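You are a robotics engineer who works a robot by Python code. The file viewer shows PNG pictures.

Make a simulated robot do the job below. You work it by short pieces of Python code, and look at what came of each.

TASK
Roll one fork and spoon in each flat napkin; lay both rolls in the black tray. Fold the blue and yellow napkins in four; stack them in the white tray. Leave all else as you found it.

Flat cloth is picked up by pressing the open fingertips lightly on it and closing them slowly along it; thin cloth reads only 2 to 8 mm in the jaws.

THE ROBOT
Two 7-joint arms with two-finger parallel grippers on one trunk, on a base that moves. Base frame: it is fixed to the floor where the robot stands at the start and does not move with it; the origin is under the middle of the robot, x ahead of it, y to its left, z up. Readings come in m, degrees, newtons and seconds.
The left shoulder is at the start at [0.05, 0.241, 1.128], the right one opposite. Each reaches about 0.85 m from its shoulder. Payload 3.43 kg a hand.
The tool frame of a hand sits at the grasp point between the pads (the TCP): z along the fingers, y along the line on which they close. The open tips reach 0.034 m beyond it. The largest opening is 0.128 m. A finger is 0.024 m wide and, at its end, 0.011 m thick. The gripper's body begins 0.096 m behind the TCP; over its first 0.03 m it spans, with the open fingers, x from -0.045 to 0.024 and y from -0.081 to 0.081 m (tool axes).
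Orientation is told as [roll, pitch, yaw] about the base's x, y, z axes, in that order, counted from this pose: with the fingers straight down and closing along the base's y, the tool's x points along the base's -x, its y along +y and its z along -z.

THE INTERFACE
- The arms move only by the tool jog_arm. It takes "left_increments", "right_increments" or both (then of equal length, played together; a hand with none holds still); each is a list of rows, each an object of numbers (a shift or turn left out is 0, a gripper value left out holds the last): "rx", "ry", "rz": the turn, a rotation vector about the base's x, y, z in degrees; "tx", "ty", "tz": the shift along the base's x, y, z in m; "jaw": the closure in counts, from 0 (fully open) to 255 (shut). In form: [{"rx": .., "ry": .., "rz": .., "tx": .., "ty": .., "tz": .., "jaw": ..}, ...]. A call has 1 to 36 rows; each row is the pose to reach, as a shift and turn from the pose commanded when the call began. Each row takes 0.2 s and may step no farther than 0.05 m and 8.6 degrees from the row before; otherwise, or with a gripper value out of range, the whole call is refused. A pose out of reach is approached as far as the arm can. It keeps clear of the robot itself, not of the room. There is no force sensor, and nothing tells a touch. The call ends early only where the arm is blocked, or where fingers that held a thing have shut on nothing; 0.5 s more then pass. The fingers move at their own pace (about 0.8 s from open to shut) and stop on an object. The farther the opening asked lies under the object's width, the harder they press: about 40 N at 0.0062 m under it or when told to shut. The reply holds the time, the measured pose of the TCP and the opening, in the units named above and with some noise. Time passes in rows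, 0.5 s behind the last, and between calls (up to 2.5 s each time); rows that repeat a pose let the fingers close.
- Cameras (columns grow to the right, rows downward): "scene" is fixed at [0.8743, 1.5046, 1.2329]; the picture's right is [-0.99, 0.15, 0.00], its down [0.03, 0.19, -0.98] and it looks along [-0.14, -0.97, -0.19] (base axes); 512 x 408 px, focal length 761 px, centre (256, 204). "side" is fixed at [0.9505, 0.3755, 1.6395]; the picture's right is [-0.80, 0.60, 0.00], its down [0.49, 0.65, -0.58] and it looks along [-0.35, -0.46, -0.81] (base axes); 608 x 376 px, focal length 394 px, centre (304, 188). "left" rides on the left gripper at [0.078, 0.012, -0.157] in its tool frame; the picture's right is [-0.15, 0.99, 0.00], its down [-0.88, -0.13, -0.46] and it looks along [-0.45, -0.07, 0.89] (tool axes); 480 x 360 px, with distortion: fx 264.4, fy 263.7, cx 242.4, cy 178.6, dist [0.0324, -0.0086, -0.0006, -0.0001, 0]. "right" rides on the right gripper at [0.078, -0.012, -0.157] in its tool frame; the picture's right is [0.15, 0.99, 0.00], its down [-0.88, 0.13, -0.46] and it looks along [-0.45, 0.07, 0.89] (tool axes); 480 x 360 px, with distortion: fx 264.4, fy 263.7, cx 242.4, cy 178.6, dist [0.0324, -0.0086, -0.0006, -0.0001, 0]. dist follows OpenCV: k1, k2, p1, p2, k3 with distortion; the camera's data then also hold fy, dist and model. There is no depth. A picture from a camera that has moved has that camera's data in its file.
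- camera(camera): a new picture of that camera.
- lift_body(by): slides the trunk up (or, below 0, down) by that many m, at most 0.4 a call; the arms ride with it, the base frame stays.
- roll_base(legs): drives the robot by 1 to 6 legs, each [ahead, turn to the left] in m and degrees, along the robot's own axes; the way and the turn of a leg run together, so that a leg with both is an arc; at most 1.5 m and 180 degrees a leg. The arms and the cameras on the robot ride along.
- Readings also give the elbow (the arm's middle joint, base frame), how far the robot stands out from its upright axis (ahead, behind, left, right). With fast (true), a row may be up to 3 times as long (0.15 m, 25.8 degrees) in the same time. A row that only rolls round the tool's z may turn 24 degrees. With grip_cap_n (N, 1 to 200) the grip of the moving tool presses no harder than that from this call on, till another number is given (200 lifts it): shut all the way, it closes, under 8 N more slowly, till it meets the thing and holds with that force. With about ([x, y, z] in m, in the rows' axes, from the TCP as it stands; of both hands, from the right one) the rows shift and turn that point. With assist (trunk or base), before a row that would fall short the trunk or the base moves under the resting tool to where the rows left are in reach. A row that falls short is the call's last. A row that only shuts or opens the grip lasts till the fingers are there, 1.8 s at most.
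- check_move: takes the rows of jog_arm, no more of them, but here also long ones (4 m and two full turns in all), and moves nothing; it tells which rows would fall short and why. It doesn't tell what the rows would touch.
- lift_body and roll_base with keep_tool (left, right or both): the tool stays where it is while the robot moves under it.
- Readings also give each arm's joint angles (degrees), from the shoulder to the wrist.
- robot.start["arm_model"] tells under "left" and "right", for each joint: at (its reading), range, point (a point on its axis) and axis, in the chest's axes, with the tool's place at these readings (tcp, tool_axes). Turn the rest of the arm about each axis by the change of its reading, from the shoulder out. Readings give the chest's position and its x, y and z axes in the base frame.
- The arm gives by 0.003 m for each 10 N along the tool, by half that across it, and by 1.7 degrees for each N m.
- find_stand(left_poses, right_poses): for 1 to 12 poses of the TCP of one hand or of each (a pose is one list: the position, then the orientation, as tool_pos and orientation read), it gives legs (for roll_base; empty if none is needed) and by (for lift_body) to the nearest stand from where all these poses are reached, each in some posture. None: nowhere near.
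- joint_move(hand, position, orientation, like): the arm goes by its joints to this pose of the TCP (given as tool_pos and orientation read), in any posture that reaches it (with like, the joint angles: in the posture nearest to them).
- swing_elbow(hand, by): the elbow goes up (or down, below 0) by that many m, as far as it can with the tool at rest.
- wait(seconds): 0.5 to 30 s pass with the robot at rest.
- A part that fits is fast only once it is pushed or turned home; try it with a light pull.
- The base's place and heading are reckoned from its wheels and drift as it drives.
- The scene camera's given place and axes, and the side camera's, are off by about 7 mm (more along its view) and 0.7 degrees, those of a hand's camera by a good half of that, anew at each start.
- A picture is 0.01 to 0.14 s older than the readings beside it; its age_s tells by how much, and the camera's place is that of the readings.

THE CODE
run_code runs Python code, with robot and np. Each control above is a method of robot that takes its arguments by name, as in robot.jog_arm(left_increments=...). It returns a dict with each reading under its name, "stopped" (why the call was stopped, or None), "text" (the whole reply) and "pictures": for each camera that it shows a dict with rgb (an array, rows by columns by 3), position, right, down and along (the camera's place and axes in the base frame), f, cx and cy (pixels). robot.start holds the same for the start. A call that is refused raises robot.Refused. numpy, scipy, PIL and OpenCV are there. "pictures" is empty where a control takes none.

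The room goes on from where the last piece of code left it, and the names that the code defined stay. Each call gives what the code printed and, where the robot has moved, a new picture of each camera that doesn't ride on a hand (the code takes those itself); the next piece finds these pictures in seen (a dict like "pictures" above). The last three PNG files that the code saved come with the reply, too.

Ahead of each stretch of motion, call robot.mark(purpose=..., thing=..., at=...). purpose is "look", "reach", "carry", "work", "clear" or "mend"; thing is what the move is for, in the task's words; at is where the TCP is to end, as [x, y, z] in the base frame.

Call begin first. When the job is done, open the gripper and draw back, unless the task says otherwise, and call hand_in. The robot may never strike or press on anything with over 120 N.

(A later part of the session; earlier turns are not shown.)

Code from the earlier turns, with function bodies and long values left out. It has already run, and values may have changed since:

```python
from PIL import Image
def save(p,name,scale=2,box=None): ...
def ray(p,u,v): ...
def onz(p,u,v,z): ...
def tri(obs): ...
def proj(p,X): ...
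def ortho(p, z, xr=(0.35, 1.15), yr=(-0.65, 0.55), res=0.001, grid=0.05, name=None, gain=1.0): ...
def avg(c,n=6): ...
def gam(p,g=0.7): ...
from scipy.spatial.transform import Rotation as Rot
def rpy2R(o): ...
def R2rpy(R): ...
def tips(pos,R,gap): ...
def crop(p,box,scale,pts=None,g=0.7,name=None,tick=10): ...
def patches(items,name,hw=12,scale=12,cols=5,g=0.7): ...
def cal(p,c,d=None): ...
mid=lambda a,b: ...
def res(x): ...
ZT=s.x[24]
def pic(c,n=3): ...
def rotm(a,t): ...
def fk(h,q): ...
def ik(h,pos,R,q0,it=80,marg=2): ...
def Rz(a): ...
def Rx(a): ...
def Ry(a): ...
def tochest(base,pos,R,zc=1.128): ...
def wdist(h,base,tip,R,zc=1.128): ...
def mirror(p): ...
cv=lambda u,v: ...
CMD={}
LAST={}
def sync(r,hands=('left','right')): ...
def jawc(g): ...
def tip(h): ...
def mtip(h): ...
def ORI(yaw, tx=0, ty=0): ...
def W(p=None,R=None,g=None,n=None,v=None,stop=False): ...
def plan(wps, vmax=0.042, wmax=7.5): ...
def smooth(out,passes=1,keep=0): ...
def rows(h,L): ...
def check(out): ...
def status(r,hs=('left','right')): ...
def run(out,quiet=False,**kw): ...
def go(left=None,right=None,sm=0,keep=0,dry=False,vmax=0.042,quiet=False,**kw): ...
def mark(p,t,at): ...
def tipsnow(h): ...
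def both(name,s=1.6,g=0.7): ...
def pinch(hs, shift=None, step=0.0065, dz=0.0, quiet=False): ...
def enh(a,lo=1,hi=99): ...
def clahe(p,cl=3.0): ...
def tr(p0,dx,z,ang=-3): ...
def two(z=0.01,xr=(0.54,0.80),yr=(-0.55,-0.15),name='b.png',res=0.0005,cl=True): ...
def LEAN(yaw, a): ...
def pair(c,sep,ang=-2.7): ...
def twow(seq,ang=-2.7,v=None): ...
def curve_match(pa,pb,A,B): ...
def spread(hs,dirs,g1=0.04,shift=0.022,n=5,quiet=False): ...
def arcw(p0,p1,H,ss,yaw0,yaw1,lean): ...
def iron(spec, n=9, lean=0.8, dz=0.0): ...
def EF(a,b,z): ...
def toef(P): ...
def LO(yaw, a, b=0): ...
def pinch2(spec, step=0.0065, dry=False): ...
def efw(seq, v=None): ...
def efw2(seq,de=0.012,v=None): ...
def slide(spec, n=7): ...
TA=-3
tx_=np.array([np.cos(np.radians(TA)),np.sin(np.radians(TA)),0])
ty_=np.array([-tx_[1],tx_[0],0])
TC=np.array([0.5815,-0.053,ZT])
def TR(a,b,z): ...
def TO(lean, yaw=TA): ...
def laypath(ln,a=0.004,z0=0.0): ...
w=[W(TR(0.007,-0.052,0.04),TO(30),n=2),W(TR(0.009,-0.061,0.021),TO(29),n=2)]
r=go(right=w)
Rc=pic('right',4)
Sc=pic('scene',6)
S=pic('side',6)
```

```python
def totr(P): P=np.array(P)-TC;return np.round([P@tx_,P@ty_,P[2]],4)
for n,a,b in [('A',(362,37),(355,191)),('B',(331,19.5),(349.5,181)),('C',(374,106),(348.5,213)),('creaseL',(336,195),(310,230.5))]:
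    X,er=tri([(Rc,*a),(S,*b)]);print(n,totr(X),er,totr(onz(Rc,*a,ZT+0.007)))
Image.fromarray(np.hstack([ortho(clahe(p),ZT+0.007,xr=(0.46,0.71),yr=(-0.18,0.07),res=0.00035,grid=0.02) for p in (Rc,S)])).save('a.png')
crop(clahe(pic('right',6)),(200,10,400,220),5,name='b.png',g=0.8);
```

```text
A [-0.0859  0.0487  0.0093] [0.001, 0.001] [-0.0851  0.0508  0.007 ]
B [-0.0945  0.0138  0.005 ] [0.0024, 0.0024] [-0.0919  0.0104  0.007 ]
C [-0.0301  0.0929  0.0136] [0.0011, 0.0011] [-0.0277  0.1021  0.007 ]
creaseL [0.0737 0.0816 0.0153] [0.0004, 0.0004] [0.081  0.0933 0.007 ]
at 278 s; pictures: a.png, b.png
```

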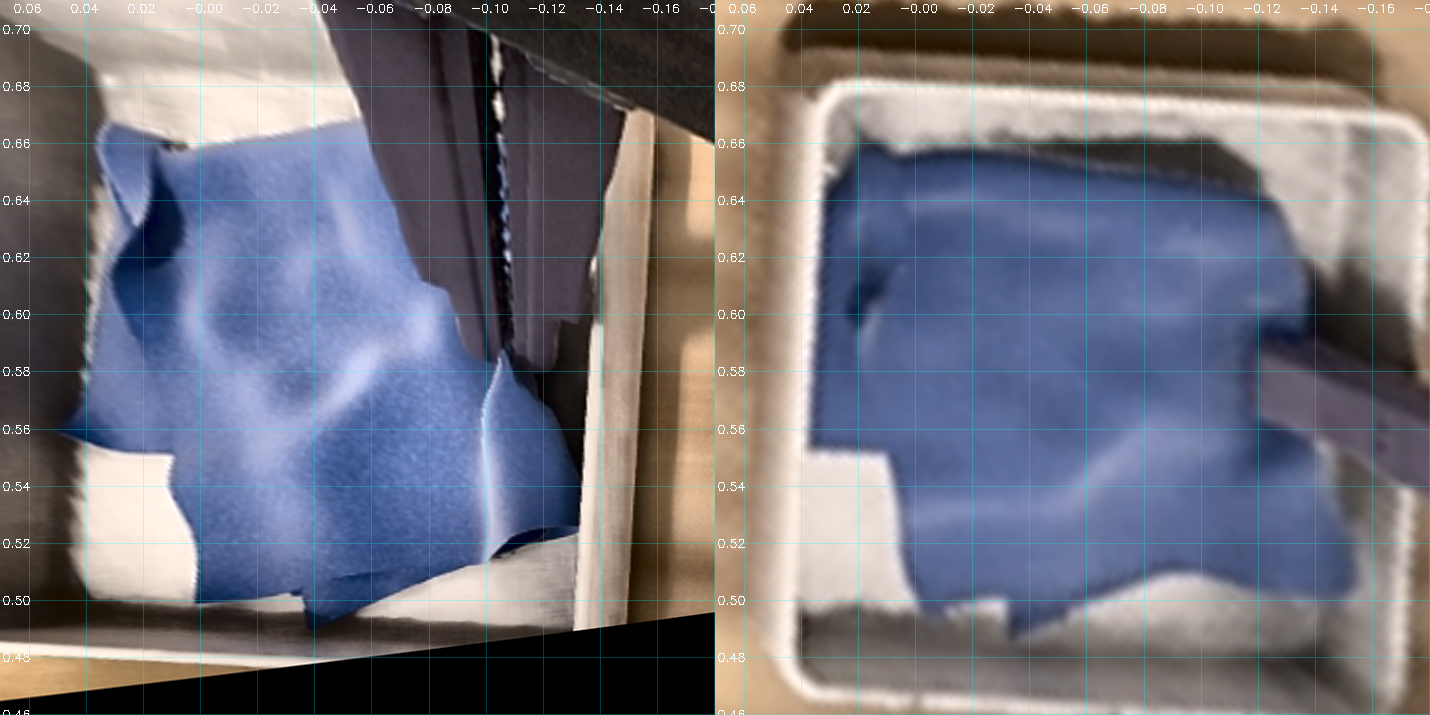

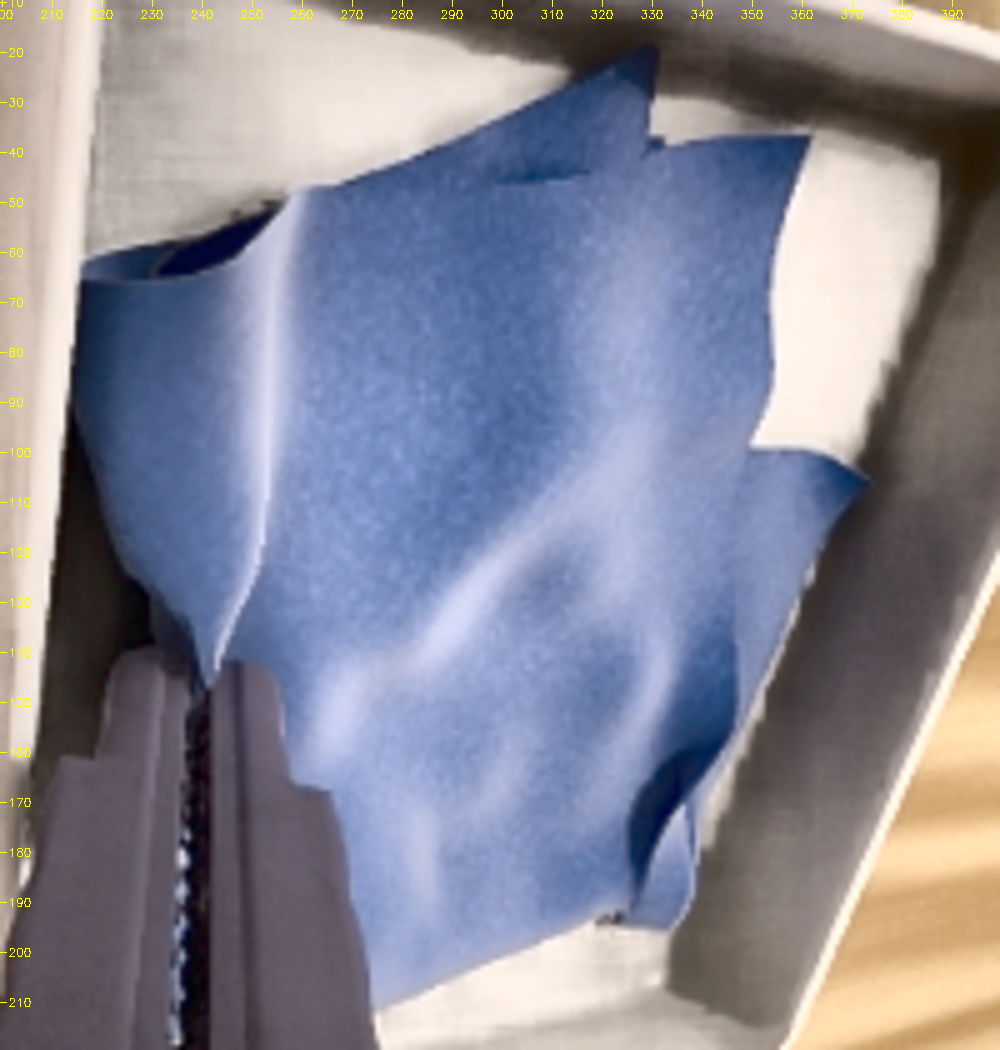

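```python
RA=ORI(-93)
gA=TR(-0.0555,0.0365,0.0)
w=[W([0.70,0.16,ZT+0.13],ORI(-62,-3),g=0.043),W(gA+[0.03,0.035,0.095],ORI(-86),g=0.041),W(gA+[0.002,0.002,0.05],RA,g=0.041,v=0.03)]
r=go(left=w+[W(gA+[0,0,0.004],RA)],dry=True);assert 'every row' in r['text'],r['text']
mark('mend','blue napkin',w[-1]['p']+[0,0,0.034])
r=go(left=w,sm=1)
Lc,Rc=both('a.png',g=0.9)
two(0.006,xr=(0.46,0.68),yr=(-0.16,0.07),name='c.png',res=0.00033)
```

```text
check (14 rows): every row is in reach
  left tip [ 0.5294 -0.0121  0.8692] err mm [-0.5 -0.6 -0.2] deg 0.1 gap 0.0423 q [87.0, 11.6, -85.4, 118.8, 89.5, -95.1, 3.9] elb [0.546, 0.286, 1.114]
  t 280.6 chest [0.2443, -0.0566, 1.1279] base [0.2453, -0.0579, 10.1] stopped None
at 281 s; pictures: scene, side, a.png, c.png
```

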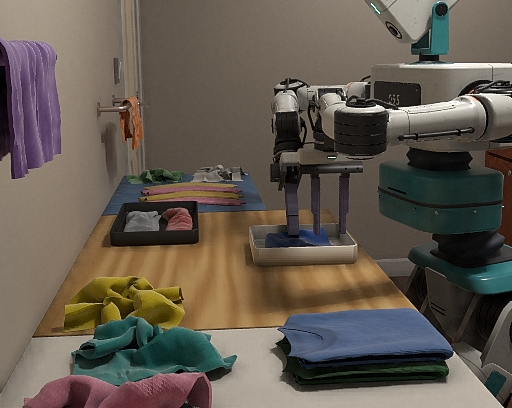

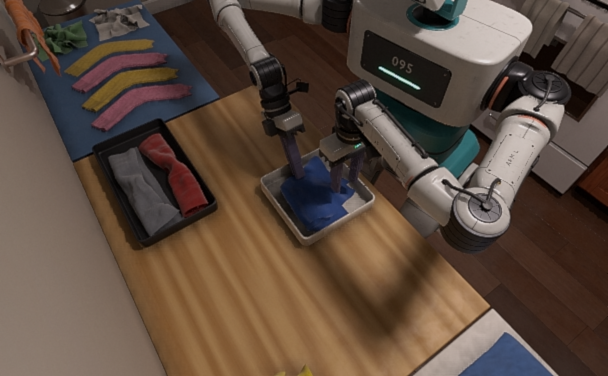

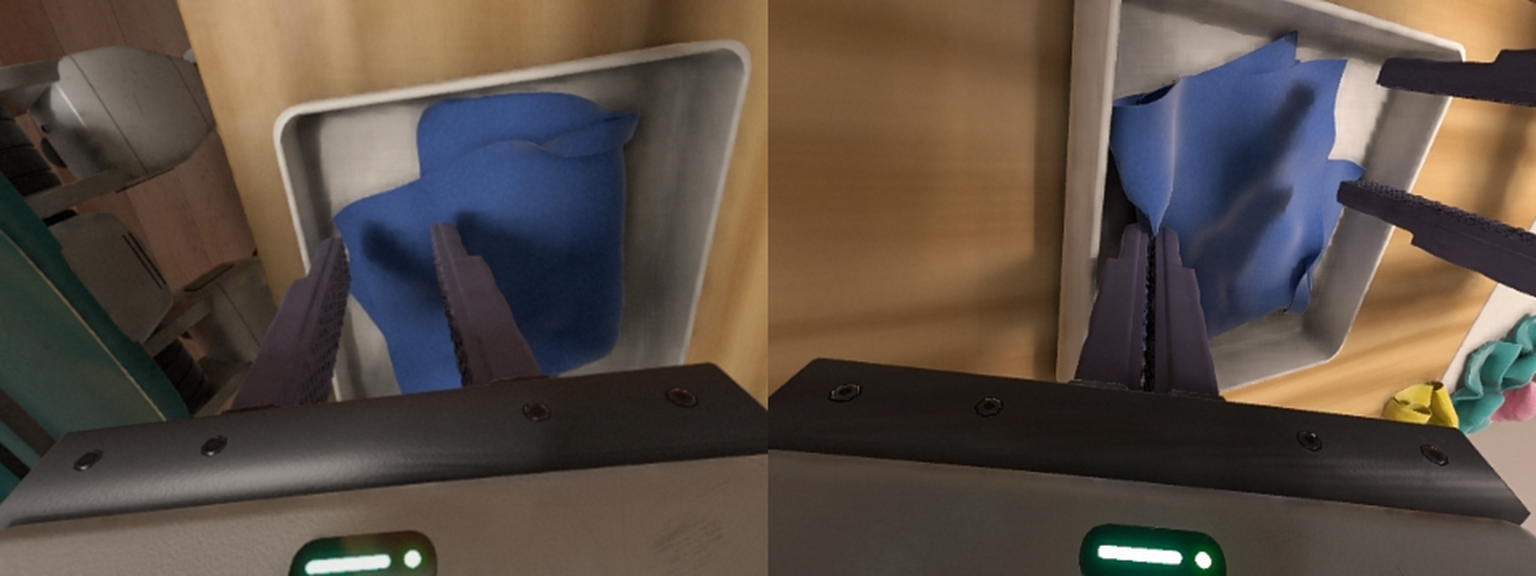

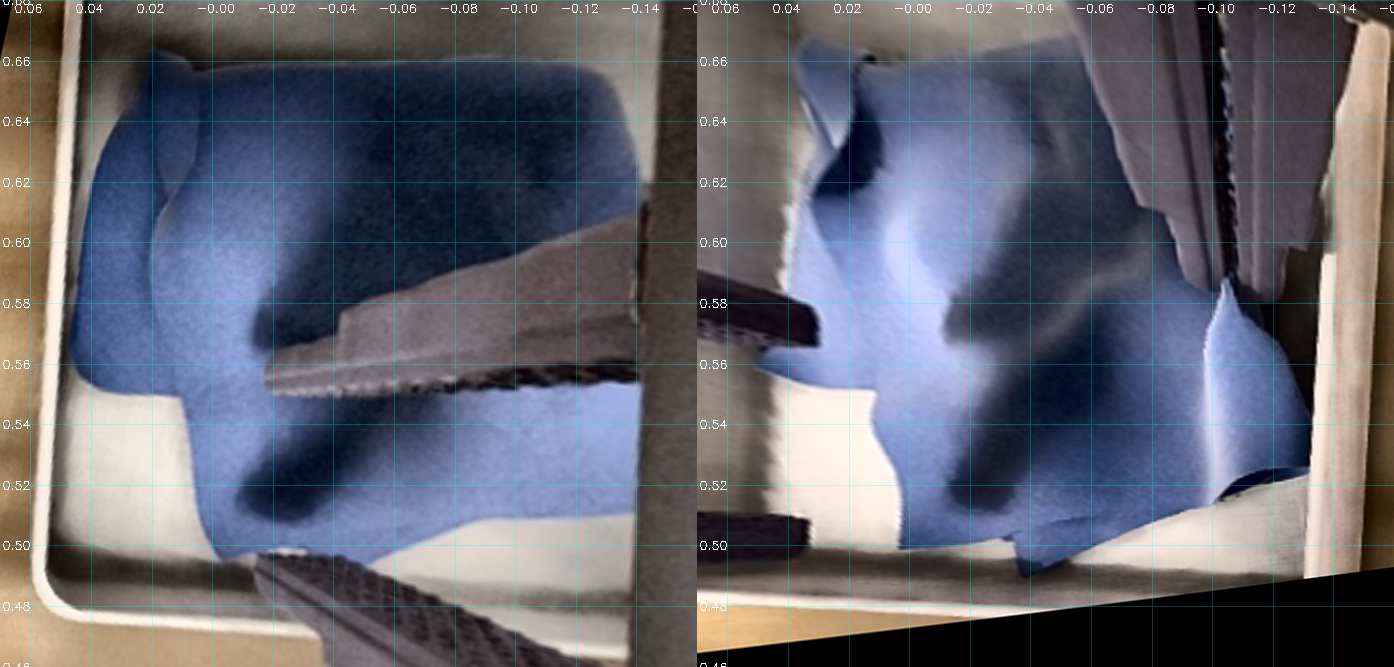

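```python
gA=np.array([0.5275,-0.0135,ZT+0.0032])
mark('mend','blue napkin',gA+[0,0,0.034])
r=go(left=[W(gA+[0,0,0.012],RA,g=0.041,n=2),W(gA,RA,g=0.041,n=2)])
Lc,Rc=both('a.png',g=0.9)
```

```text
  left tip [ 0.528  -0.0146  0.826 ] err mm [ 0.1 -1.   3.4] deg 0.7 gap 0.0411 q [83.9, 11.7, -91.1, 119.3, 83.0, -90.8, 4.5] elb [0.544, 0.286, 1.093]
  t 282.1 chest [0.2439, -0.0566, 1.1262] base [0.2452, -0.0579, 10.1] stopped None
at 282 s; pictures: scene, side, a.png
```

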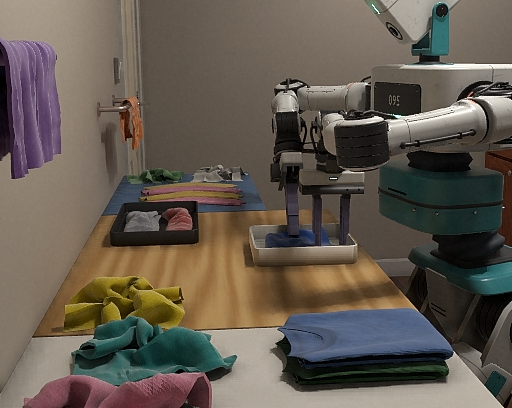

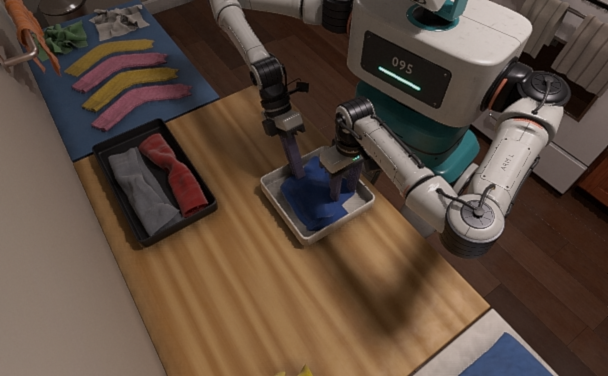

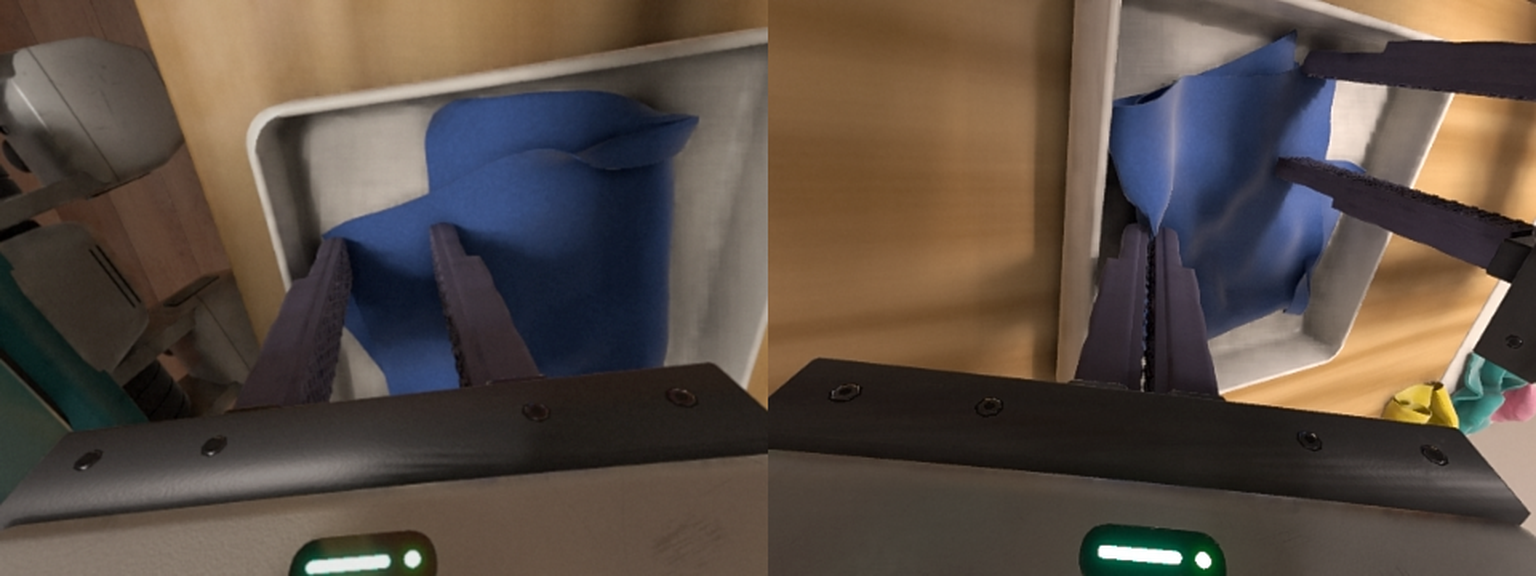

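```python
r=go(left=[W([0.5275,-0.0135,0.8238],ORI(-93,-1.0),n=1)],quiet=True)
r=pinch2({'left':(0.012*tx_,ORI(-93))})
Lc,Rc=both('a.png',g=0.9)
```

```text
left tip [ 0.5386 -0.0152  0.8264] err mm [-1.  -1.   2.6] deg 0.4 gap 0.0018 q [84.0, 11.7, -90.8, 116.9, 83.6, -90.7, 1.7] elb [0.544, 0.286, 1.094]
  t 284.9 chest [0.2439, -0.0569, 1.1262] base [0.2452, -0.0579, 10.1] stopped None
at 285 s; pictures: scene, side, a.png
```

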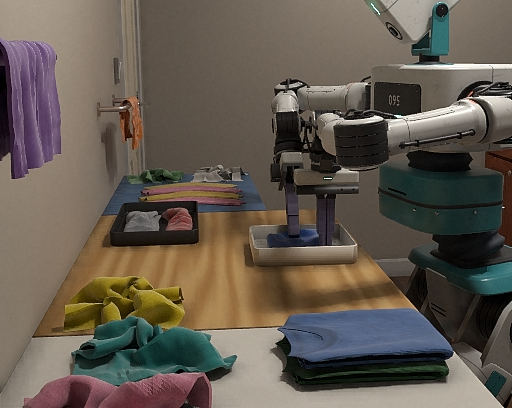

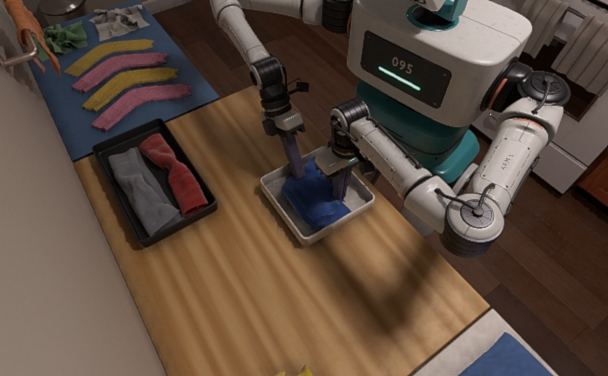

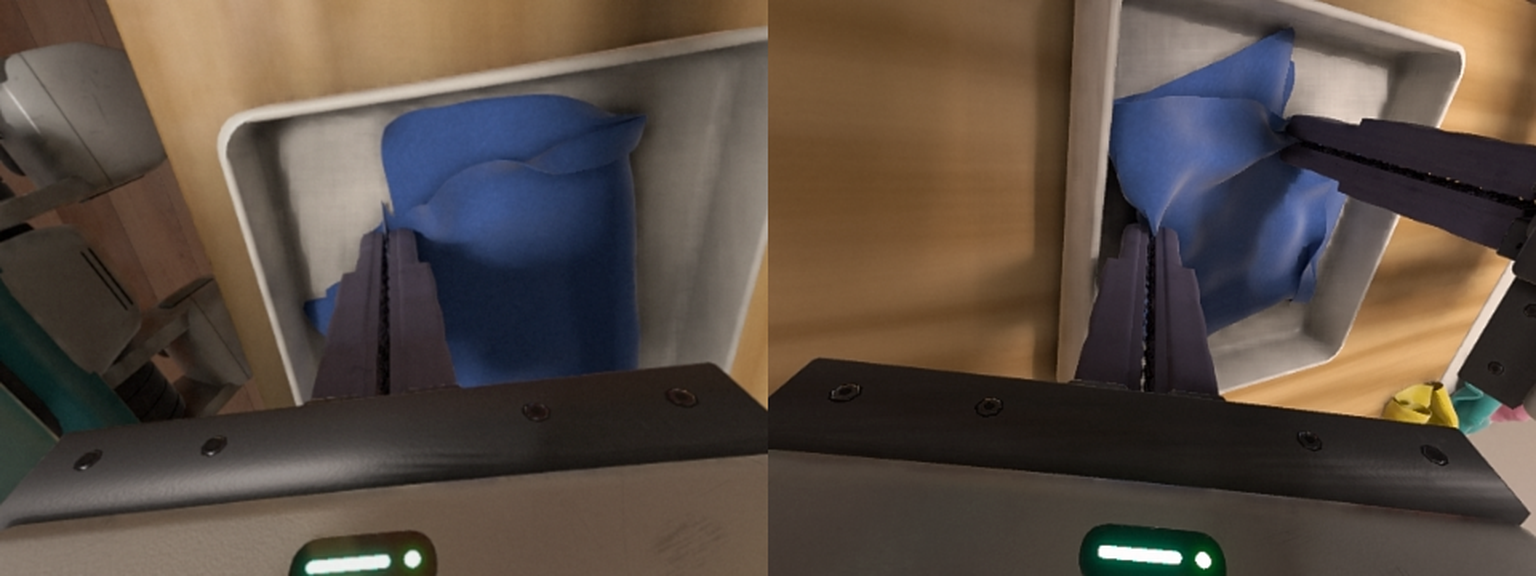

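```python
def RR(ly,lx,yaw=TA):
    # body leans toward -y by ly and toward the robot by lx
    return Rot.from_rotvec(np.radians([0,-lx,0])).as_matrix()@TO(ly,yaw)
pl=tip('left').copy();pr=tip('right').copy();dv=np.array([0.042,-0.106,0.0])
Ls=[(pl+[0,0,0.04],0,27),(pl+[0.012,0.02,0.11],4,24),(np.array([0.60,0.09,ZT+0.20]),10,22),(np.array([0.66,0.19,ZT+0.27]),17,20),(np.array([0.68,0.25,ZT+0.29]),20,20)]
wl=[W(p,ORI(-93,-lx),v=0.03) for p,lx,ly in Ls];wr=[W(p+dv+([0.004,0.004,0.008] if i==0 else 0),RR(ly,lx),v=0.03) for i,(p,lx,ly) in enumerate(Ls)]
r=go(left=wl,right=wr,dry=True);assert 'every row' in r['text'],r['text']
mark('mend','blue napkin',wl[-1]['p']+[0,0,0.034])
r=go(left=wl,right=wr,sm=1)
Sc=pic('scene',4);S=pic('side',4);Lc,Rc=both('a.png',g=0.8)
crop(Sc,(160,90,380,325),4.5,name='b.png',g=0.6);
```

```text
check (18 rows): every row is in reach
  left tip [0.6803 0.25   1.1098] err mm [ 0.2 -0.2  0.3] deg 0.4 gap 0.0018 q [114.0, 48.7, -75.9, 101.8, 98.3, -103.6, -47.6] elb [0.407, 0.441, 1.22]
  right tip [0.7219 0.1438 1.1095] err mm [-0.1 -0.3  0. ] deg 0.1 gap 0.0021 q [119.7, 4.4, -86.7, 78.5, -81.0, 79.2, -92.7] elb [0.602, -0.241, 1.281]
  t 289.0 chest [0.2444, -0.0568, 1.1263] base [0.2452, -0.0579, 10.1] stopped None
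at 291 s; pictures: scene, side, a.png, b.png
```

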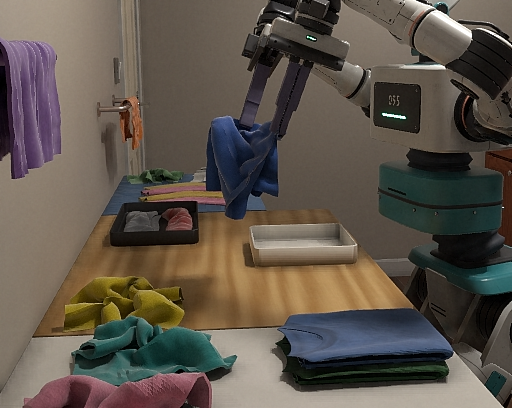

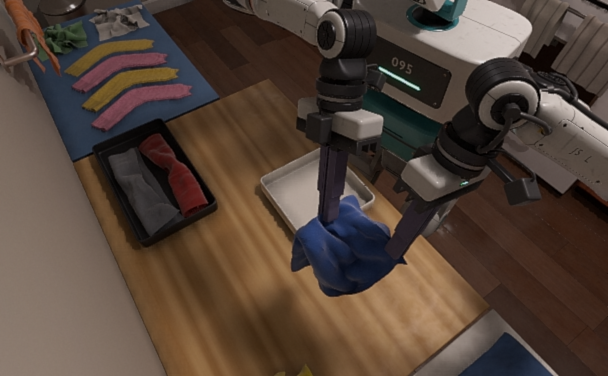

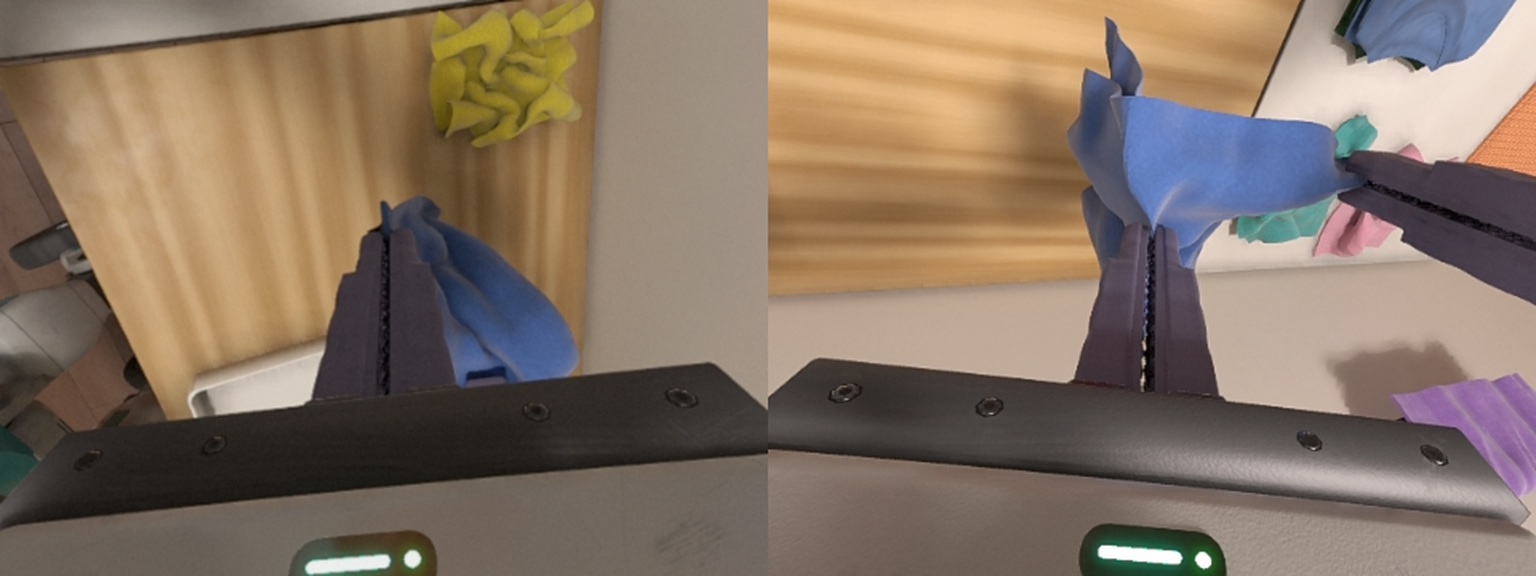

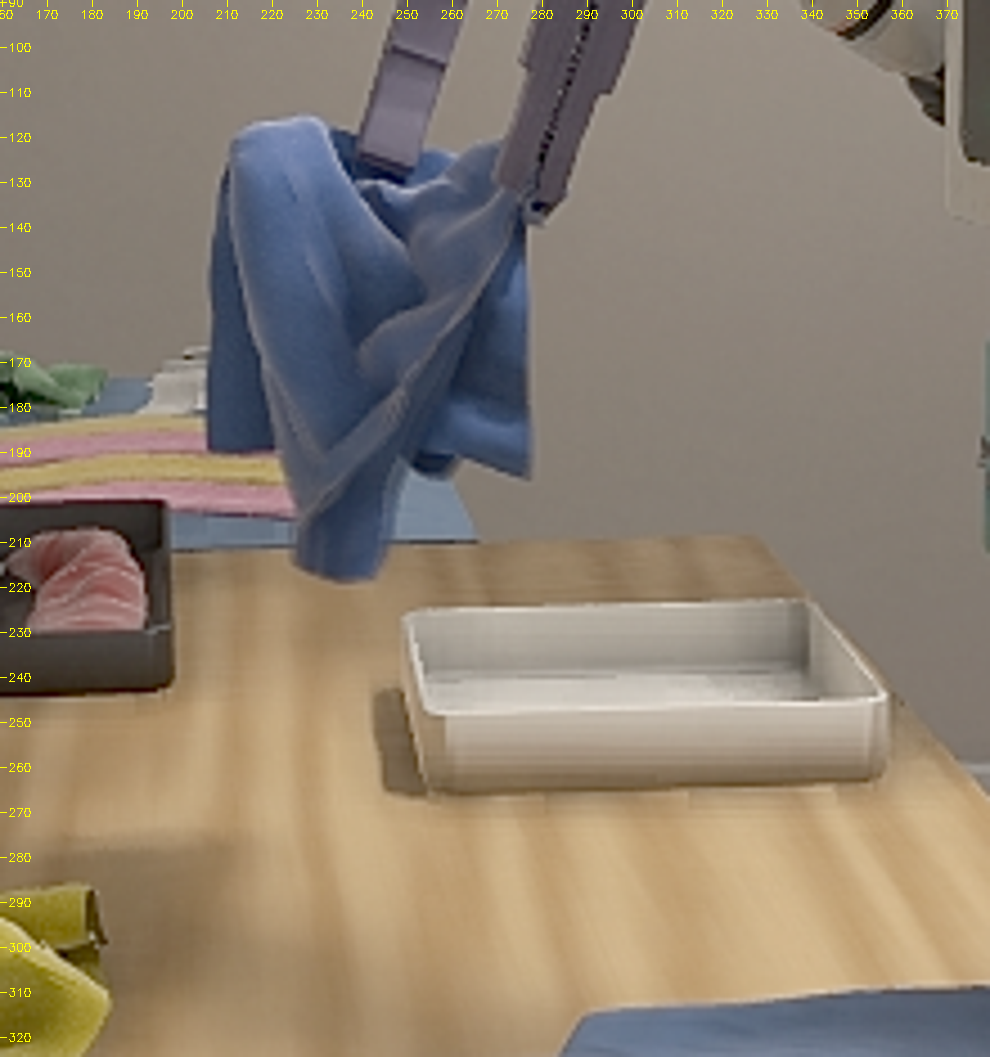

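```python
Rs=[([0.675,0.105,0.21],14,18),([0.645,0.098,0.15],8,16),([0.632,0.14,0.105],4,15),([0.622,0.185,0.06],0,15),([0.615,0.228,0.02],0,15)]
wr=[W([p[0],p[1],ZT+p[2]],RR(ly,lx),v=0.033) for p,lx,ly in Rs];wl=[W(np.array([p[0],p[1],ZT+p[2]])-dv+[0,0,0.01],ORI(-93,-lx),v=0.033) for p,lx,ly in Rs]
r=go(left=wl,right=wr,dry=True);assert 'every row' in r['text'],r['text']
mark('mend','blue napkin',wl[-1]['p']+[0,0,0.034])
r=go(left=wl,right=wr,sm=1)
S=pic('side',4);Lc,Rc=both('a.png',g=0.8)
two(0.003,xr=(0.46,0.80),yr=(0.03,0.40),name='c.png',res=0.0005)
crop(S,(300,195,480,376),5.5,name='b.png',g=0.55);
```

```text
check (13 rows): every row is in reach
  left tip [0.573  0.3339 0.8488] err mm [-0.1 -0.2 -0.6] deg 0.2 gap 0.0018 q [87.8, 71.1, -89.1, 117.1, 88.7, -89.2, -57.1] elb [0.317, 0.493, 1.123]
  right tip [0.6148 0.2278 0.8394] err mm [-0.1 -0.1  0. ] deg 0.1 gap 0.0021 q [94.4, -14.3, -100.5, 70.0, -83.7, 65.8, -83.1] elb [0.61, -0.139, 1.146]
  t 293.6 chest [0.2443, -0.0569, 1.1271] base [0.2453, -0.0579, 10.1] stopped None
at 294 s; pictures: scene, side, a.png, c.png, b.png
```

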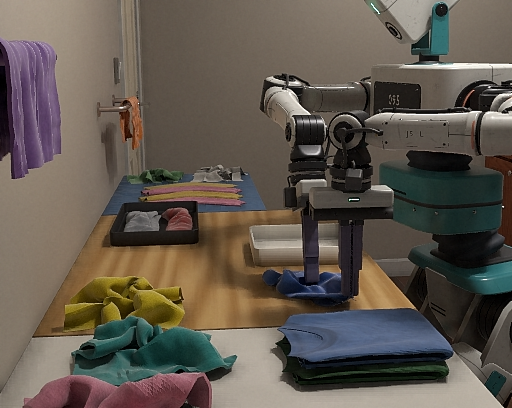

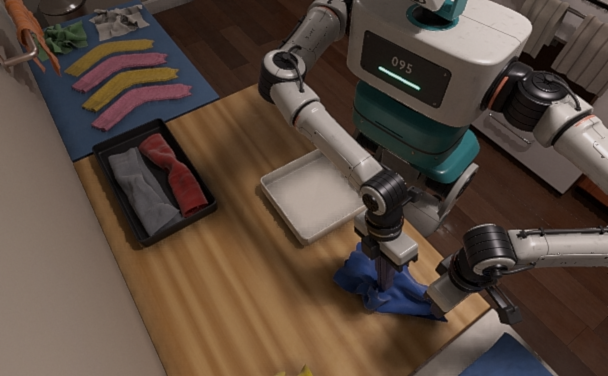

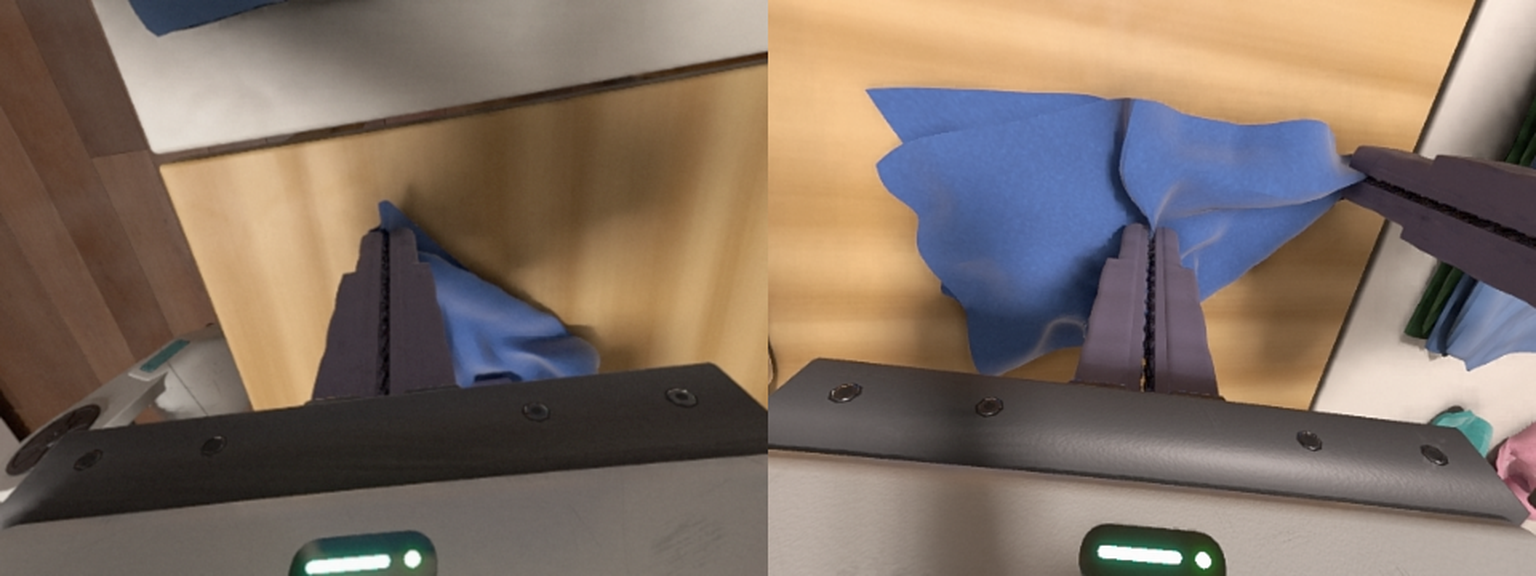

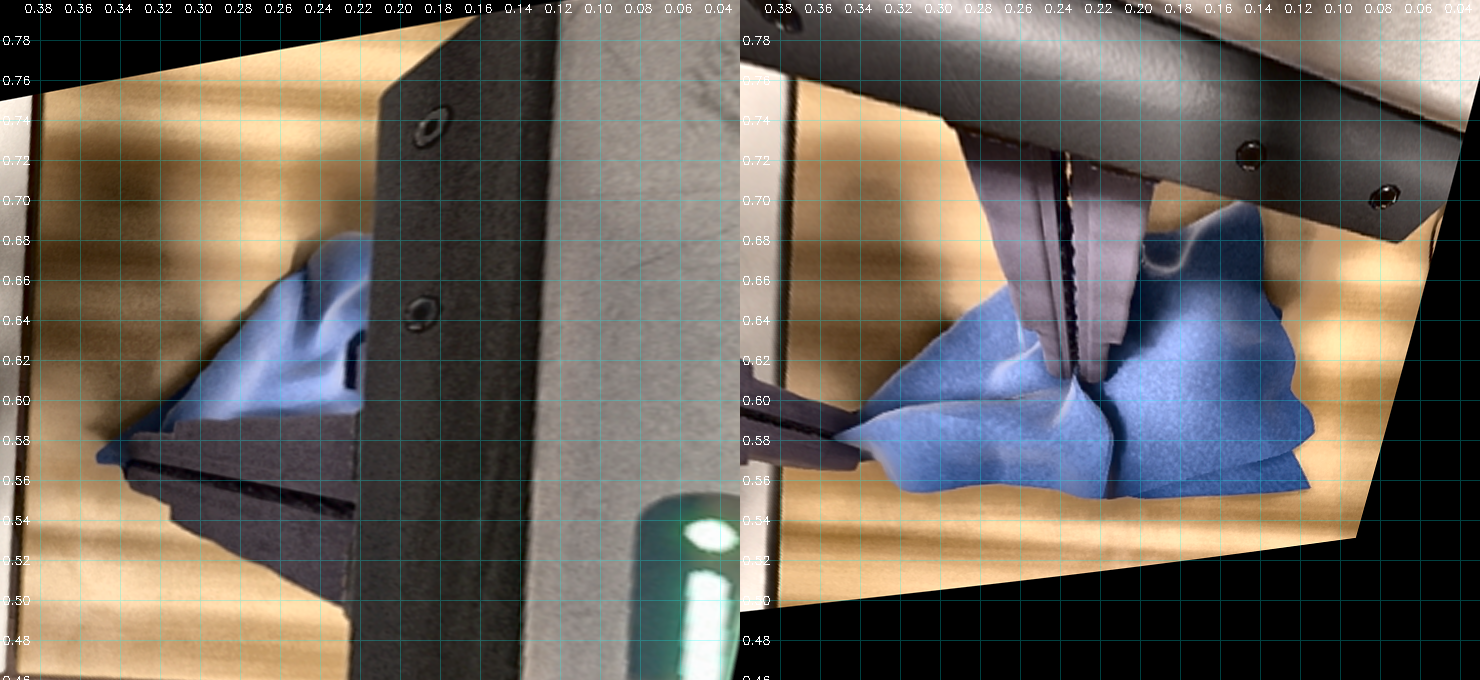

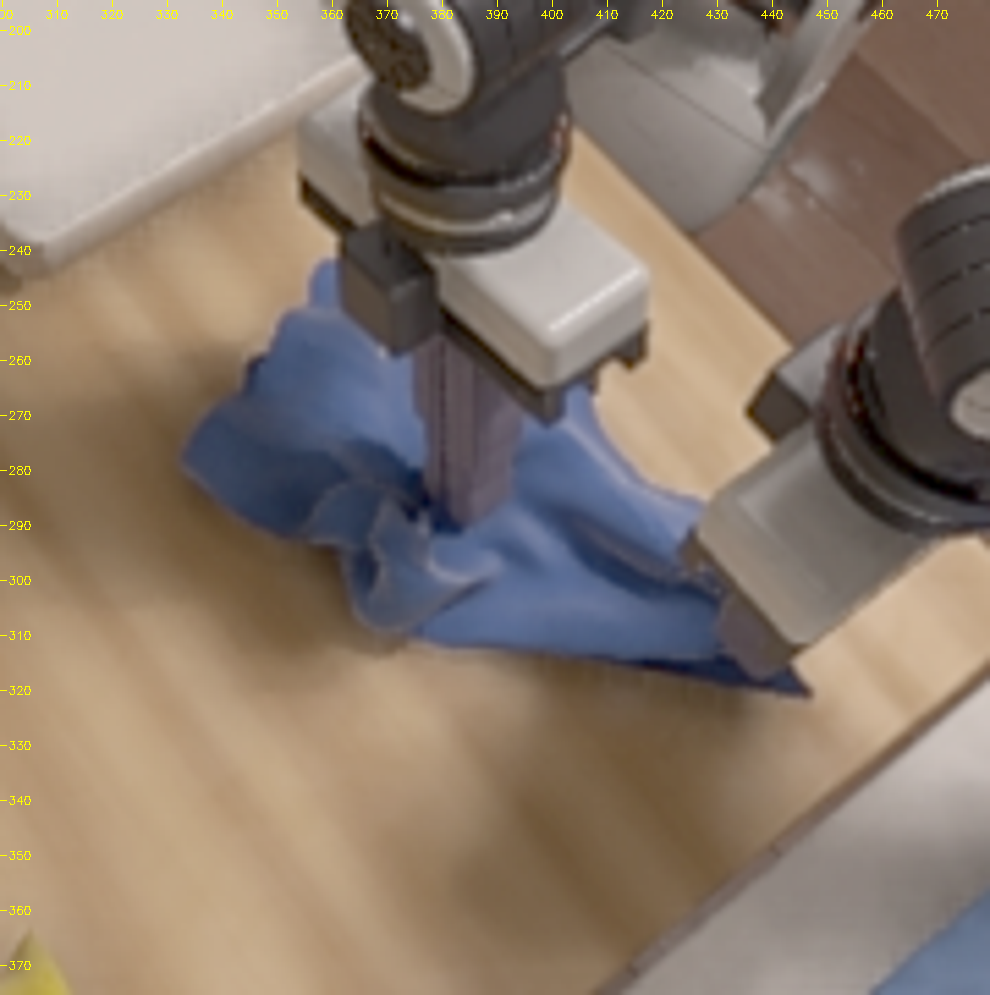

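```python
pr=tip('right').copy();R_=CMD['right']['R'];hB=np.array([0.607,0.128,ZT+0.06])
w=[W(pr+[0,-0.008,0.002],R_,g=0.022,n=2),W(pr+[0,-0.022,0.045],RR(13,0,-8),g=0.03,n=2),W([0.61,0.15,ZT+0.068],RR(5,0,-45),g=0.04,n=3),W(hB,ORI(-93),g=0.042,n=3)]
r=go(right=w,dry=True);assert 'every row' in r['text'],r['text']
mark('mend','blue napkin',hB+[0,0,0.034])
r=go(right=w,sm=1)
S=pic('side',6);Sc=pic('scene',6);Rc=pic('right',6)
crop(clahe(Rc),(130,40,390,260),4.5,name='a.png',g=0.8)
crop(Sc,(245,250,375,315),10,name='b.png',g=0.55)
Image.fromarray(np.hstack([ortho(clahe(p),ZT+0.004,xr=(0.50,0.74),yr=(0.06,0.28),res=0.00033,grid=0.02) for p in (Rc,S)])).save('c.png')
```

```text
check (17 rows): every row is in reach
  right tip [0.607  0.1277 0.8796] err mm [ 0.1 -0.3  0.2] deg 0.3 gap 0.0432 q [107.5, -9.2, -104.9, 79.4, -69.0, 76.6, 7.2] elb [0.61, -0.166, 1.212]
  t 297.5 chest [0.2444, -0.0567, 1.1262] base [0.2453, -0.0579, 10.1] stopped None
at 298 s; pictures: scene, side, a.png, b.png, c.png
```

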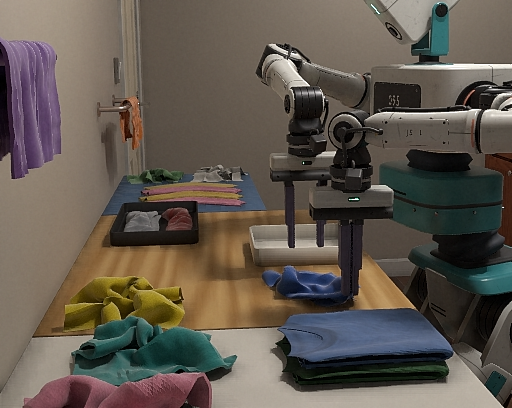

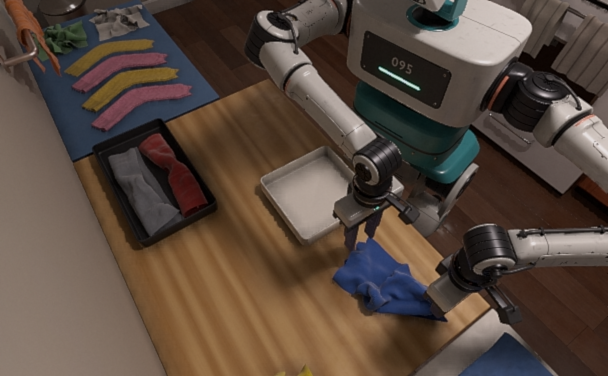

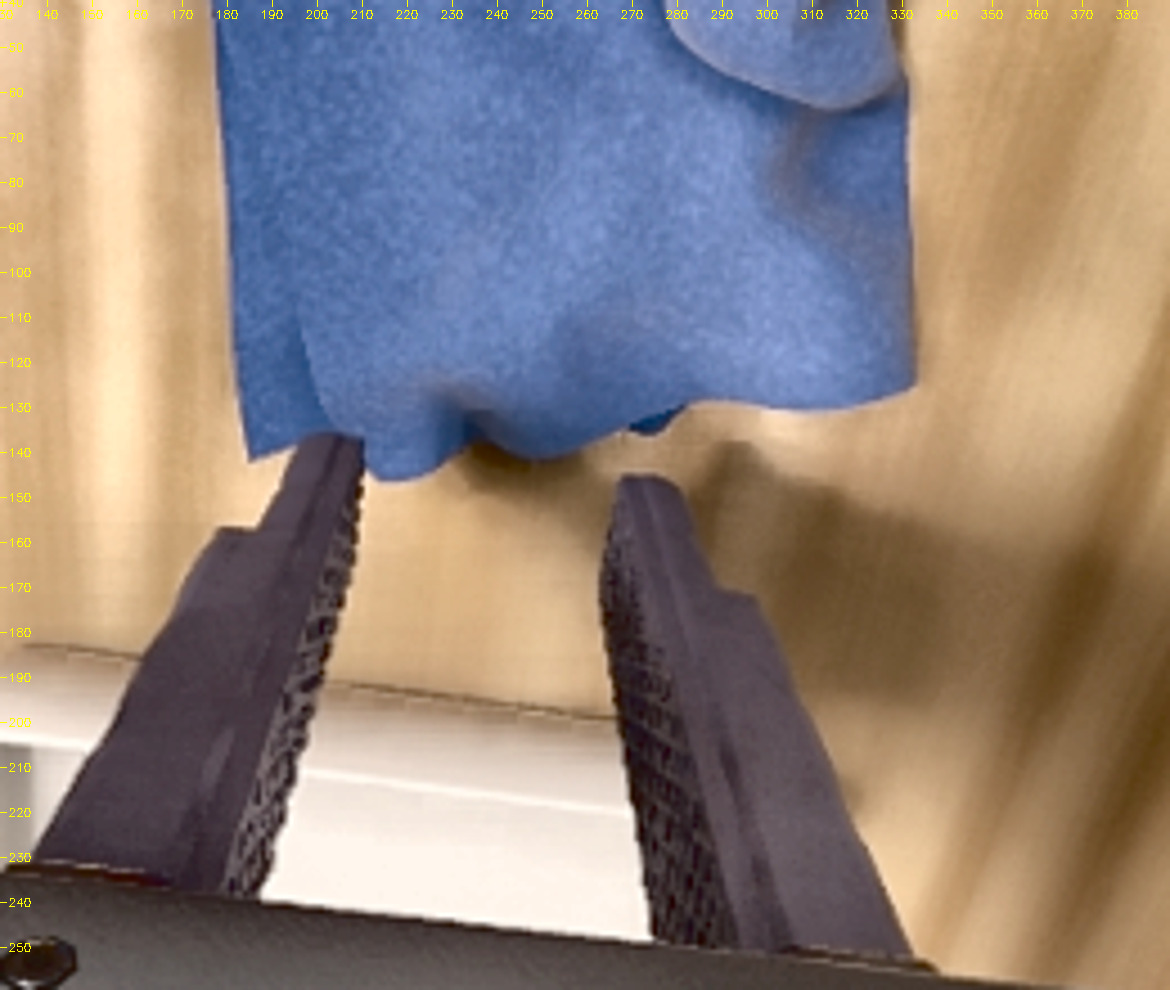

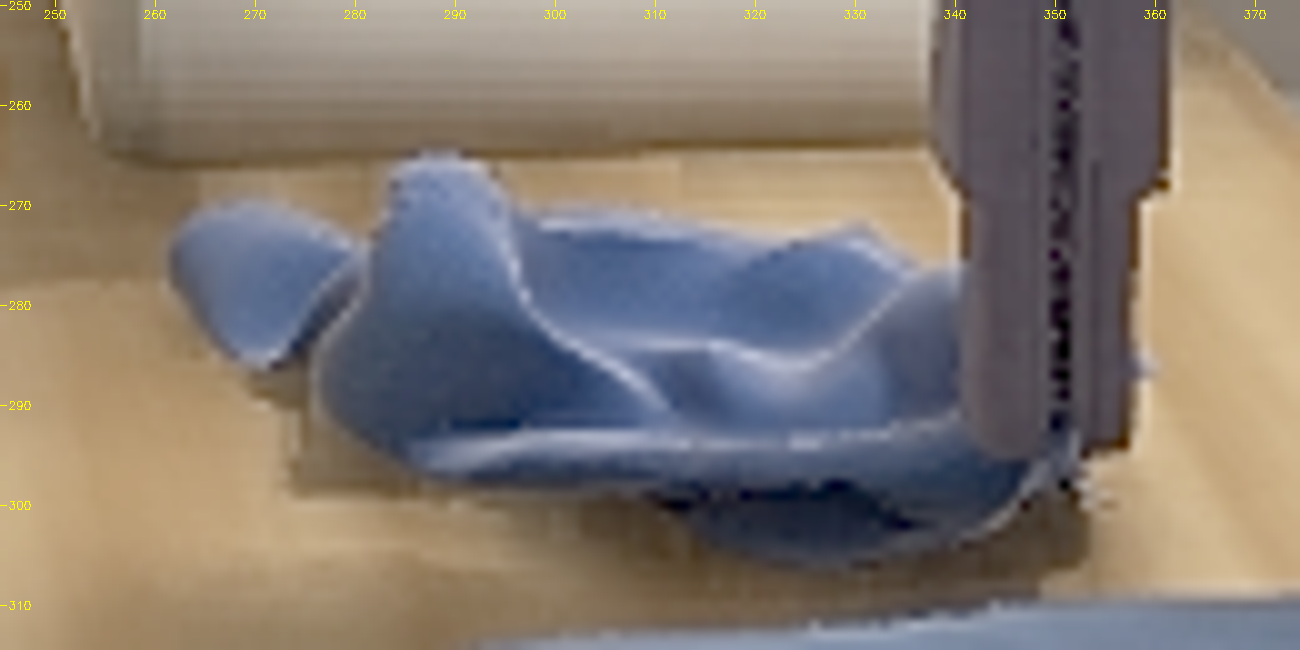

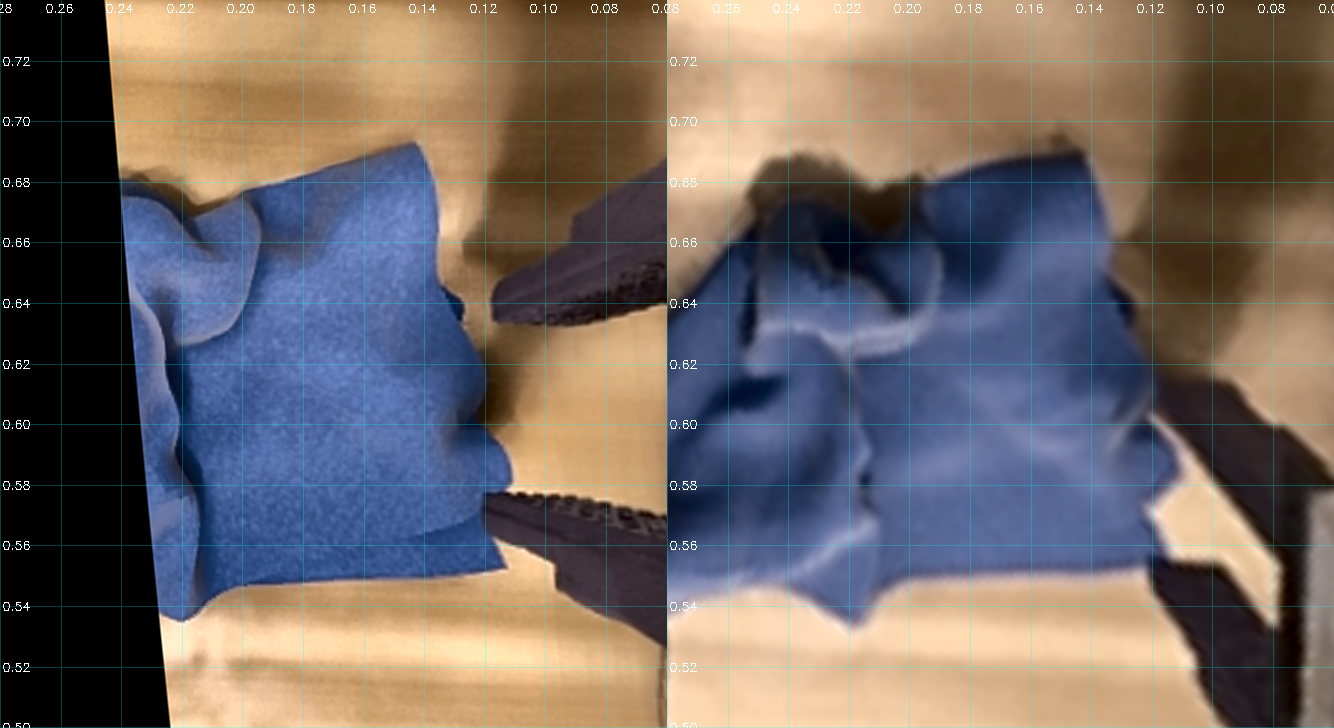

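```python
def ony(p,u,v,y):
    o,d=ray(p,u,v);return o+d*(y-o[1])/d[1]
for u,v in [(336,277),(330.5,272.3),(325,273.3),(319,273.3),(312,271.5),(303,270.8),(297,271.3),(278,274),(269,269.7),(262,275)]:
    print((u,v),np.round(ony(Sc,u,v,0.125)-[0,0,ZT],3),np.round(ony(Sc,u,v,0.14)-[0,0,ZT],3))
print(np.round(proj(Sc,[[0.552,0.113,ZT+0.001],[0.58,0.111,ZT+0.003]]),1))
crop(clahe(S),(325,228,400,300),14,name='a.png',g=0.7)
crop(Rc,(170,90,300,170),10,name='b.png',g=0.7);
```

```text
(336, 277) [ 0.546  0.125 -0.005] [ 0.55   0.14  -0.001]
(330.5, 272.3) [0.557 0.125 0.005] [0.56  0.14  0.009]
(325, 273.3) [0.568 0.125 0.003] [0.571 0.14  0.008]
(319, 273.3) [0.579 0.125 0.004] [0.583 0.14  0.008]
(312, 271.5) [0.593 0.125 0.008] [0.596 0.14  0.012]
(303, 270.8) [0.611 0.125 0.01 ] [0.614 0.14  0.015]
(297, 271.3) [0.622 0.125 0.01 ] [0.625 0.14  0.014]
(278, 274) [0.659 0.125 0.006] [0.661 0.14  0.011]
(269, 269.7) [0.676 0.125 0.016] [0.678 0.14  0.02 ]
(262, 275) [0.69  0.125 0.006] [0.692 0.14  0.01 ]
[[331.6 272.3]
 [317.2 271.7]]
at 298 s; pictures: a.png, b.png
```

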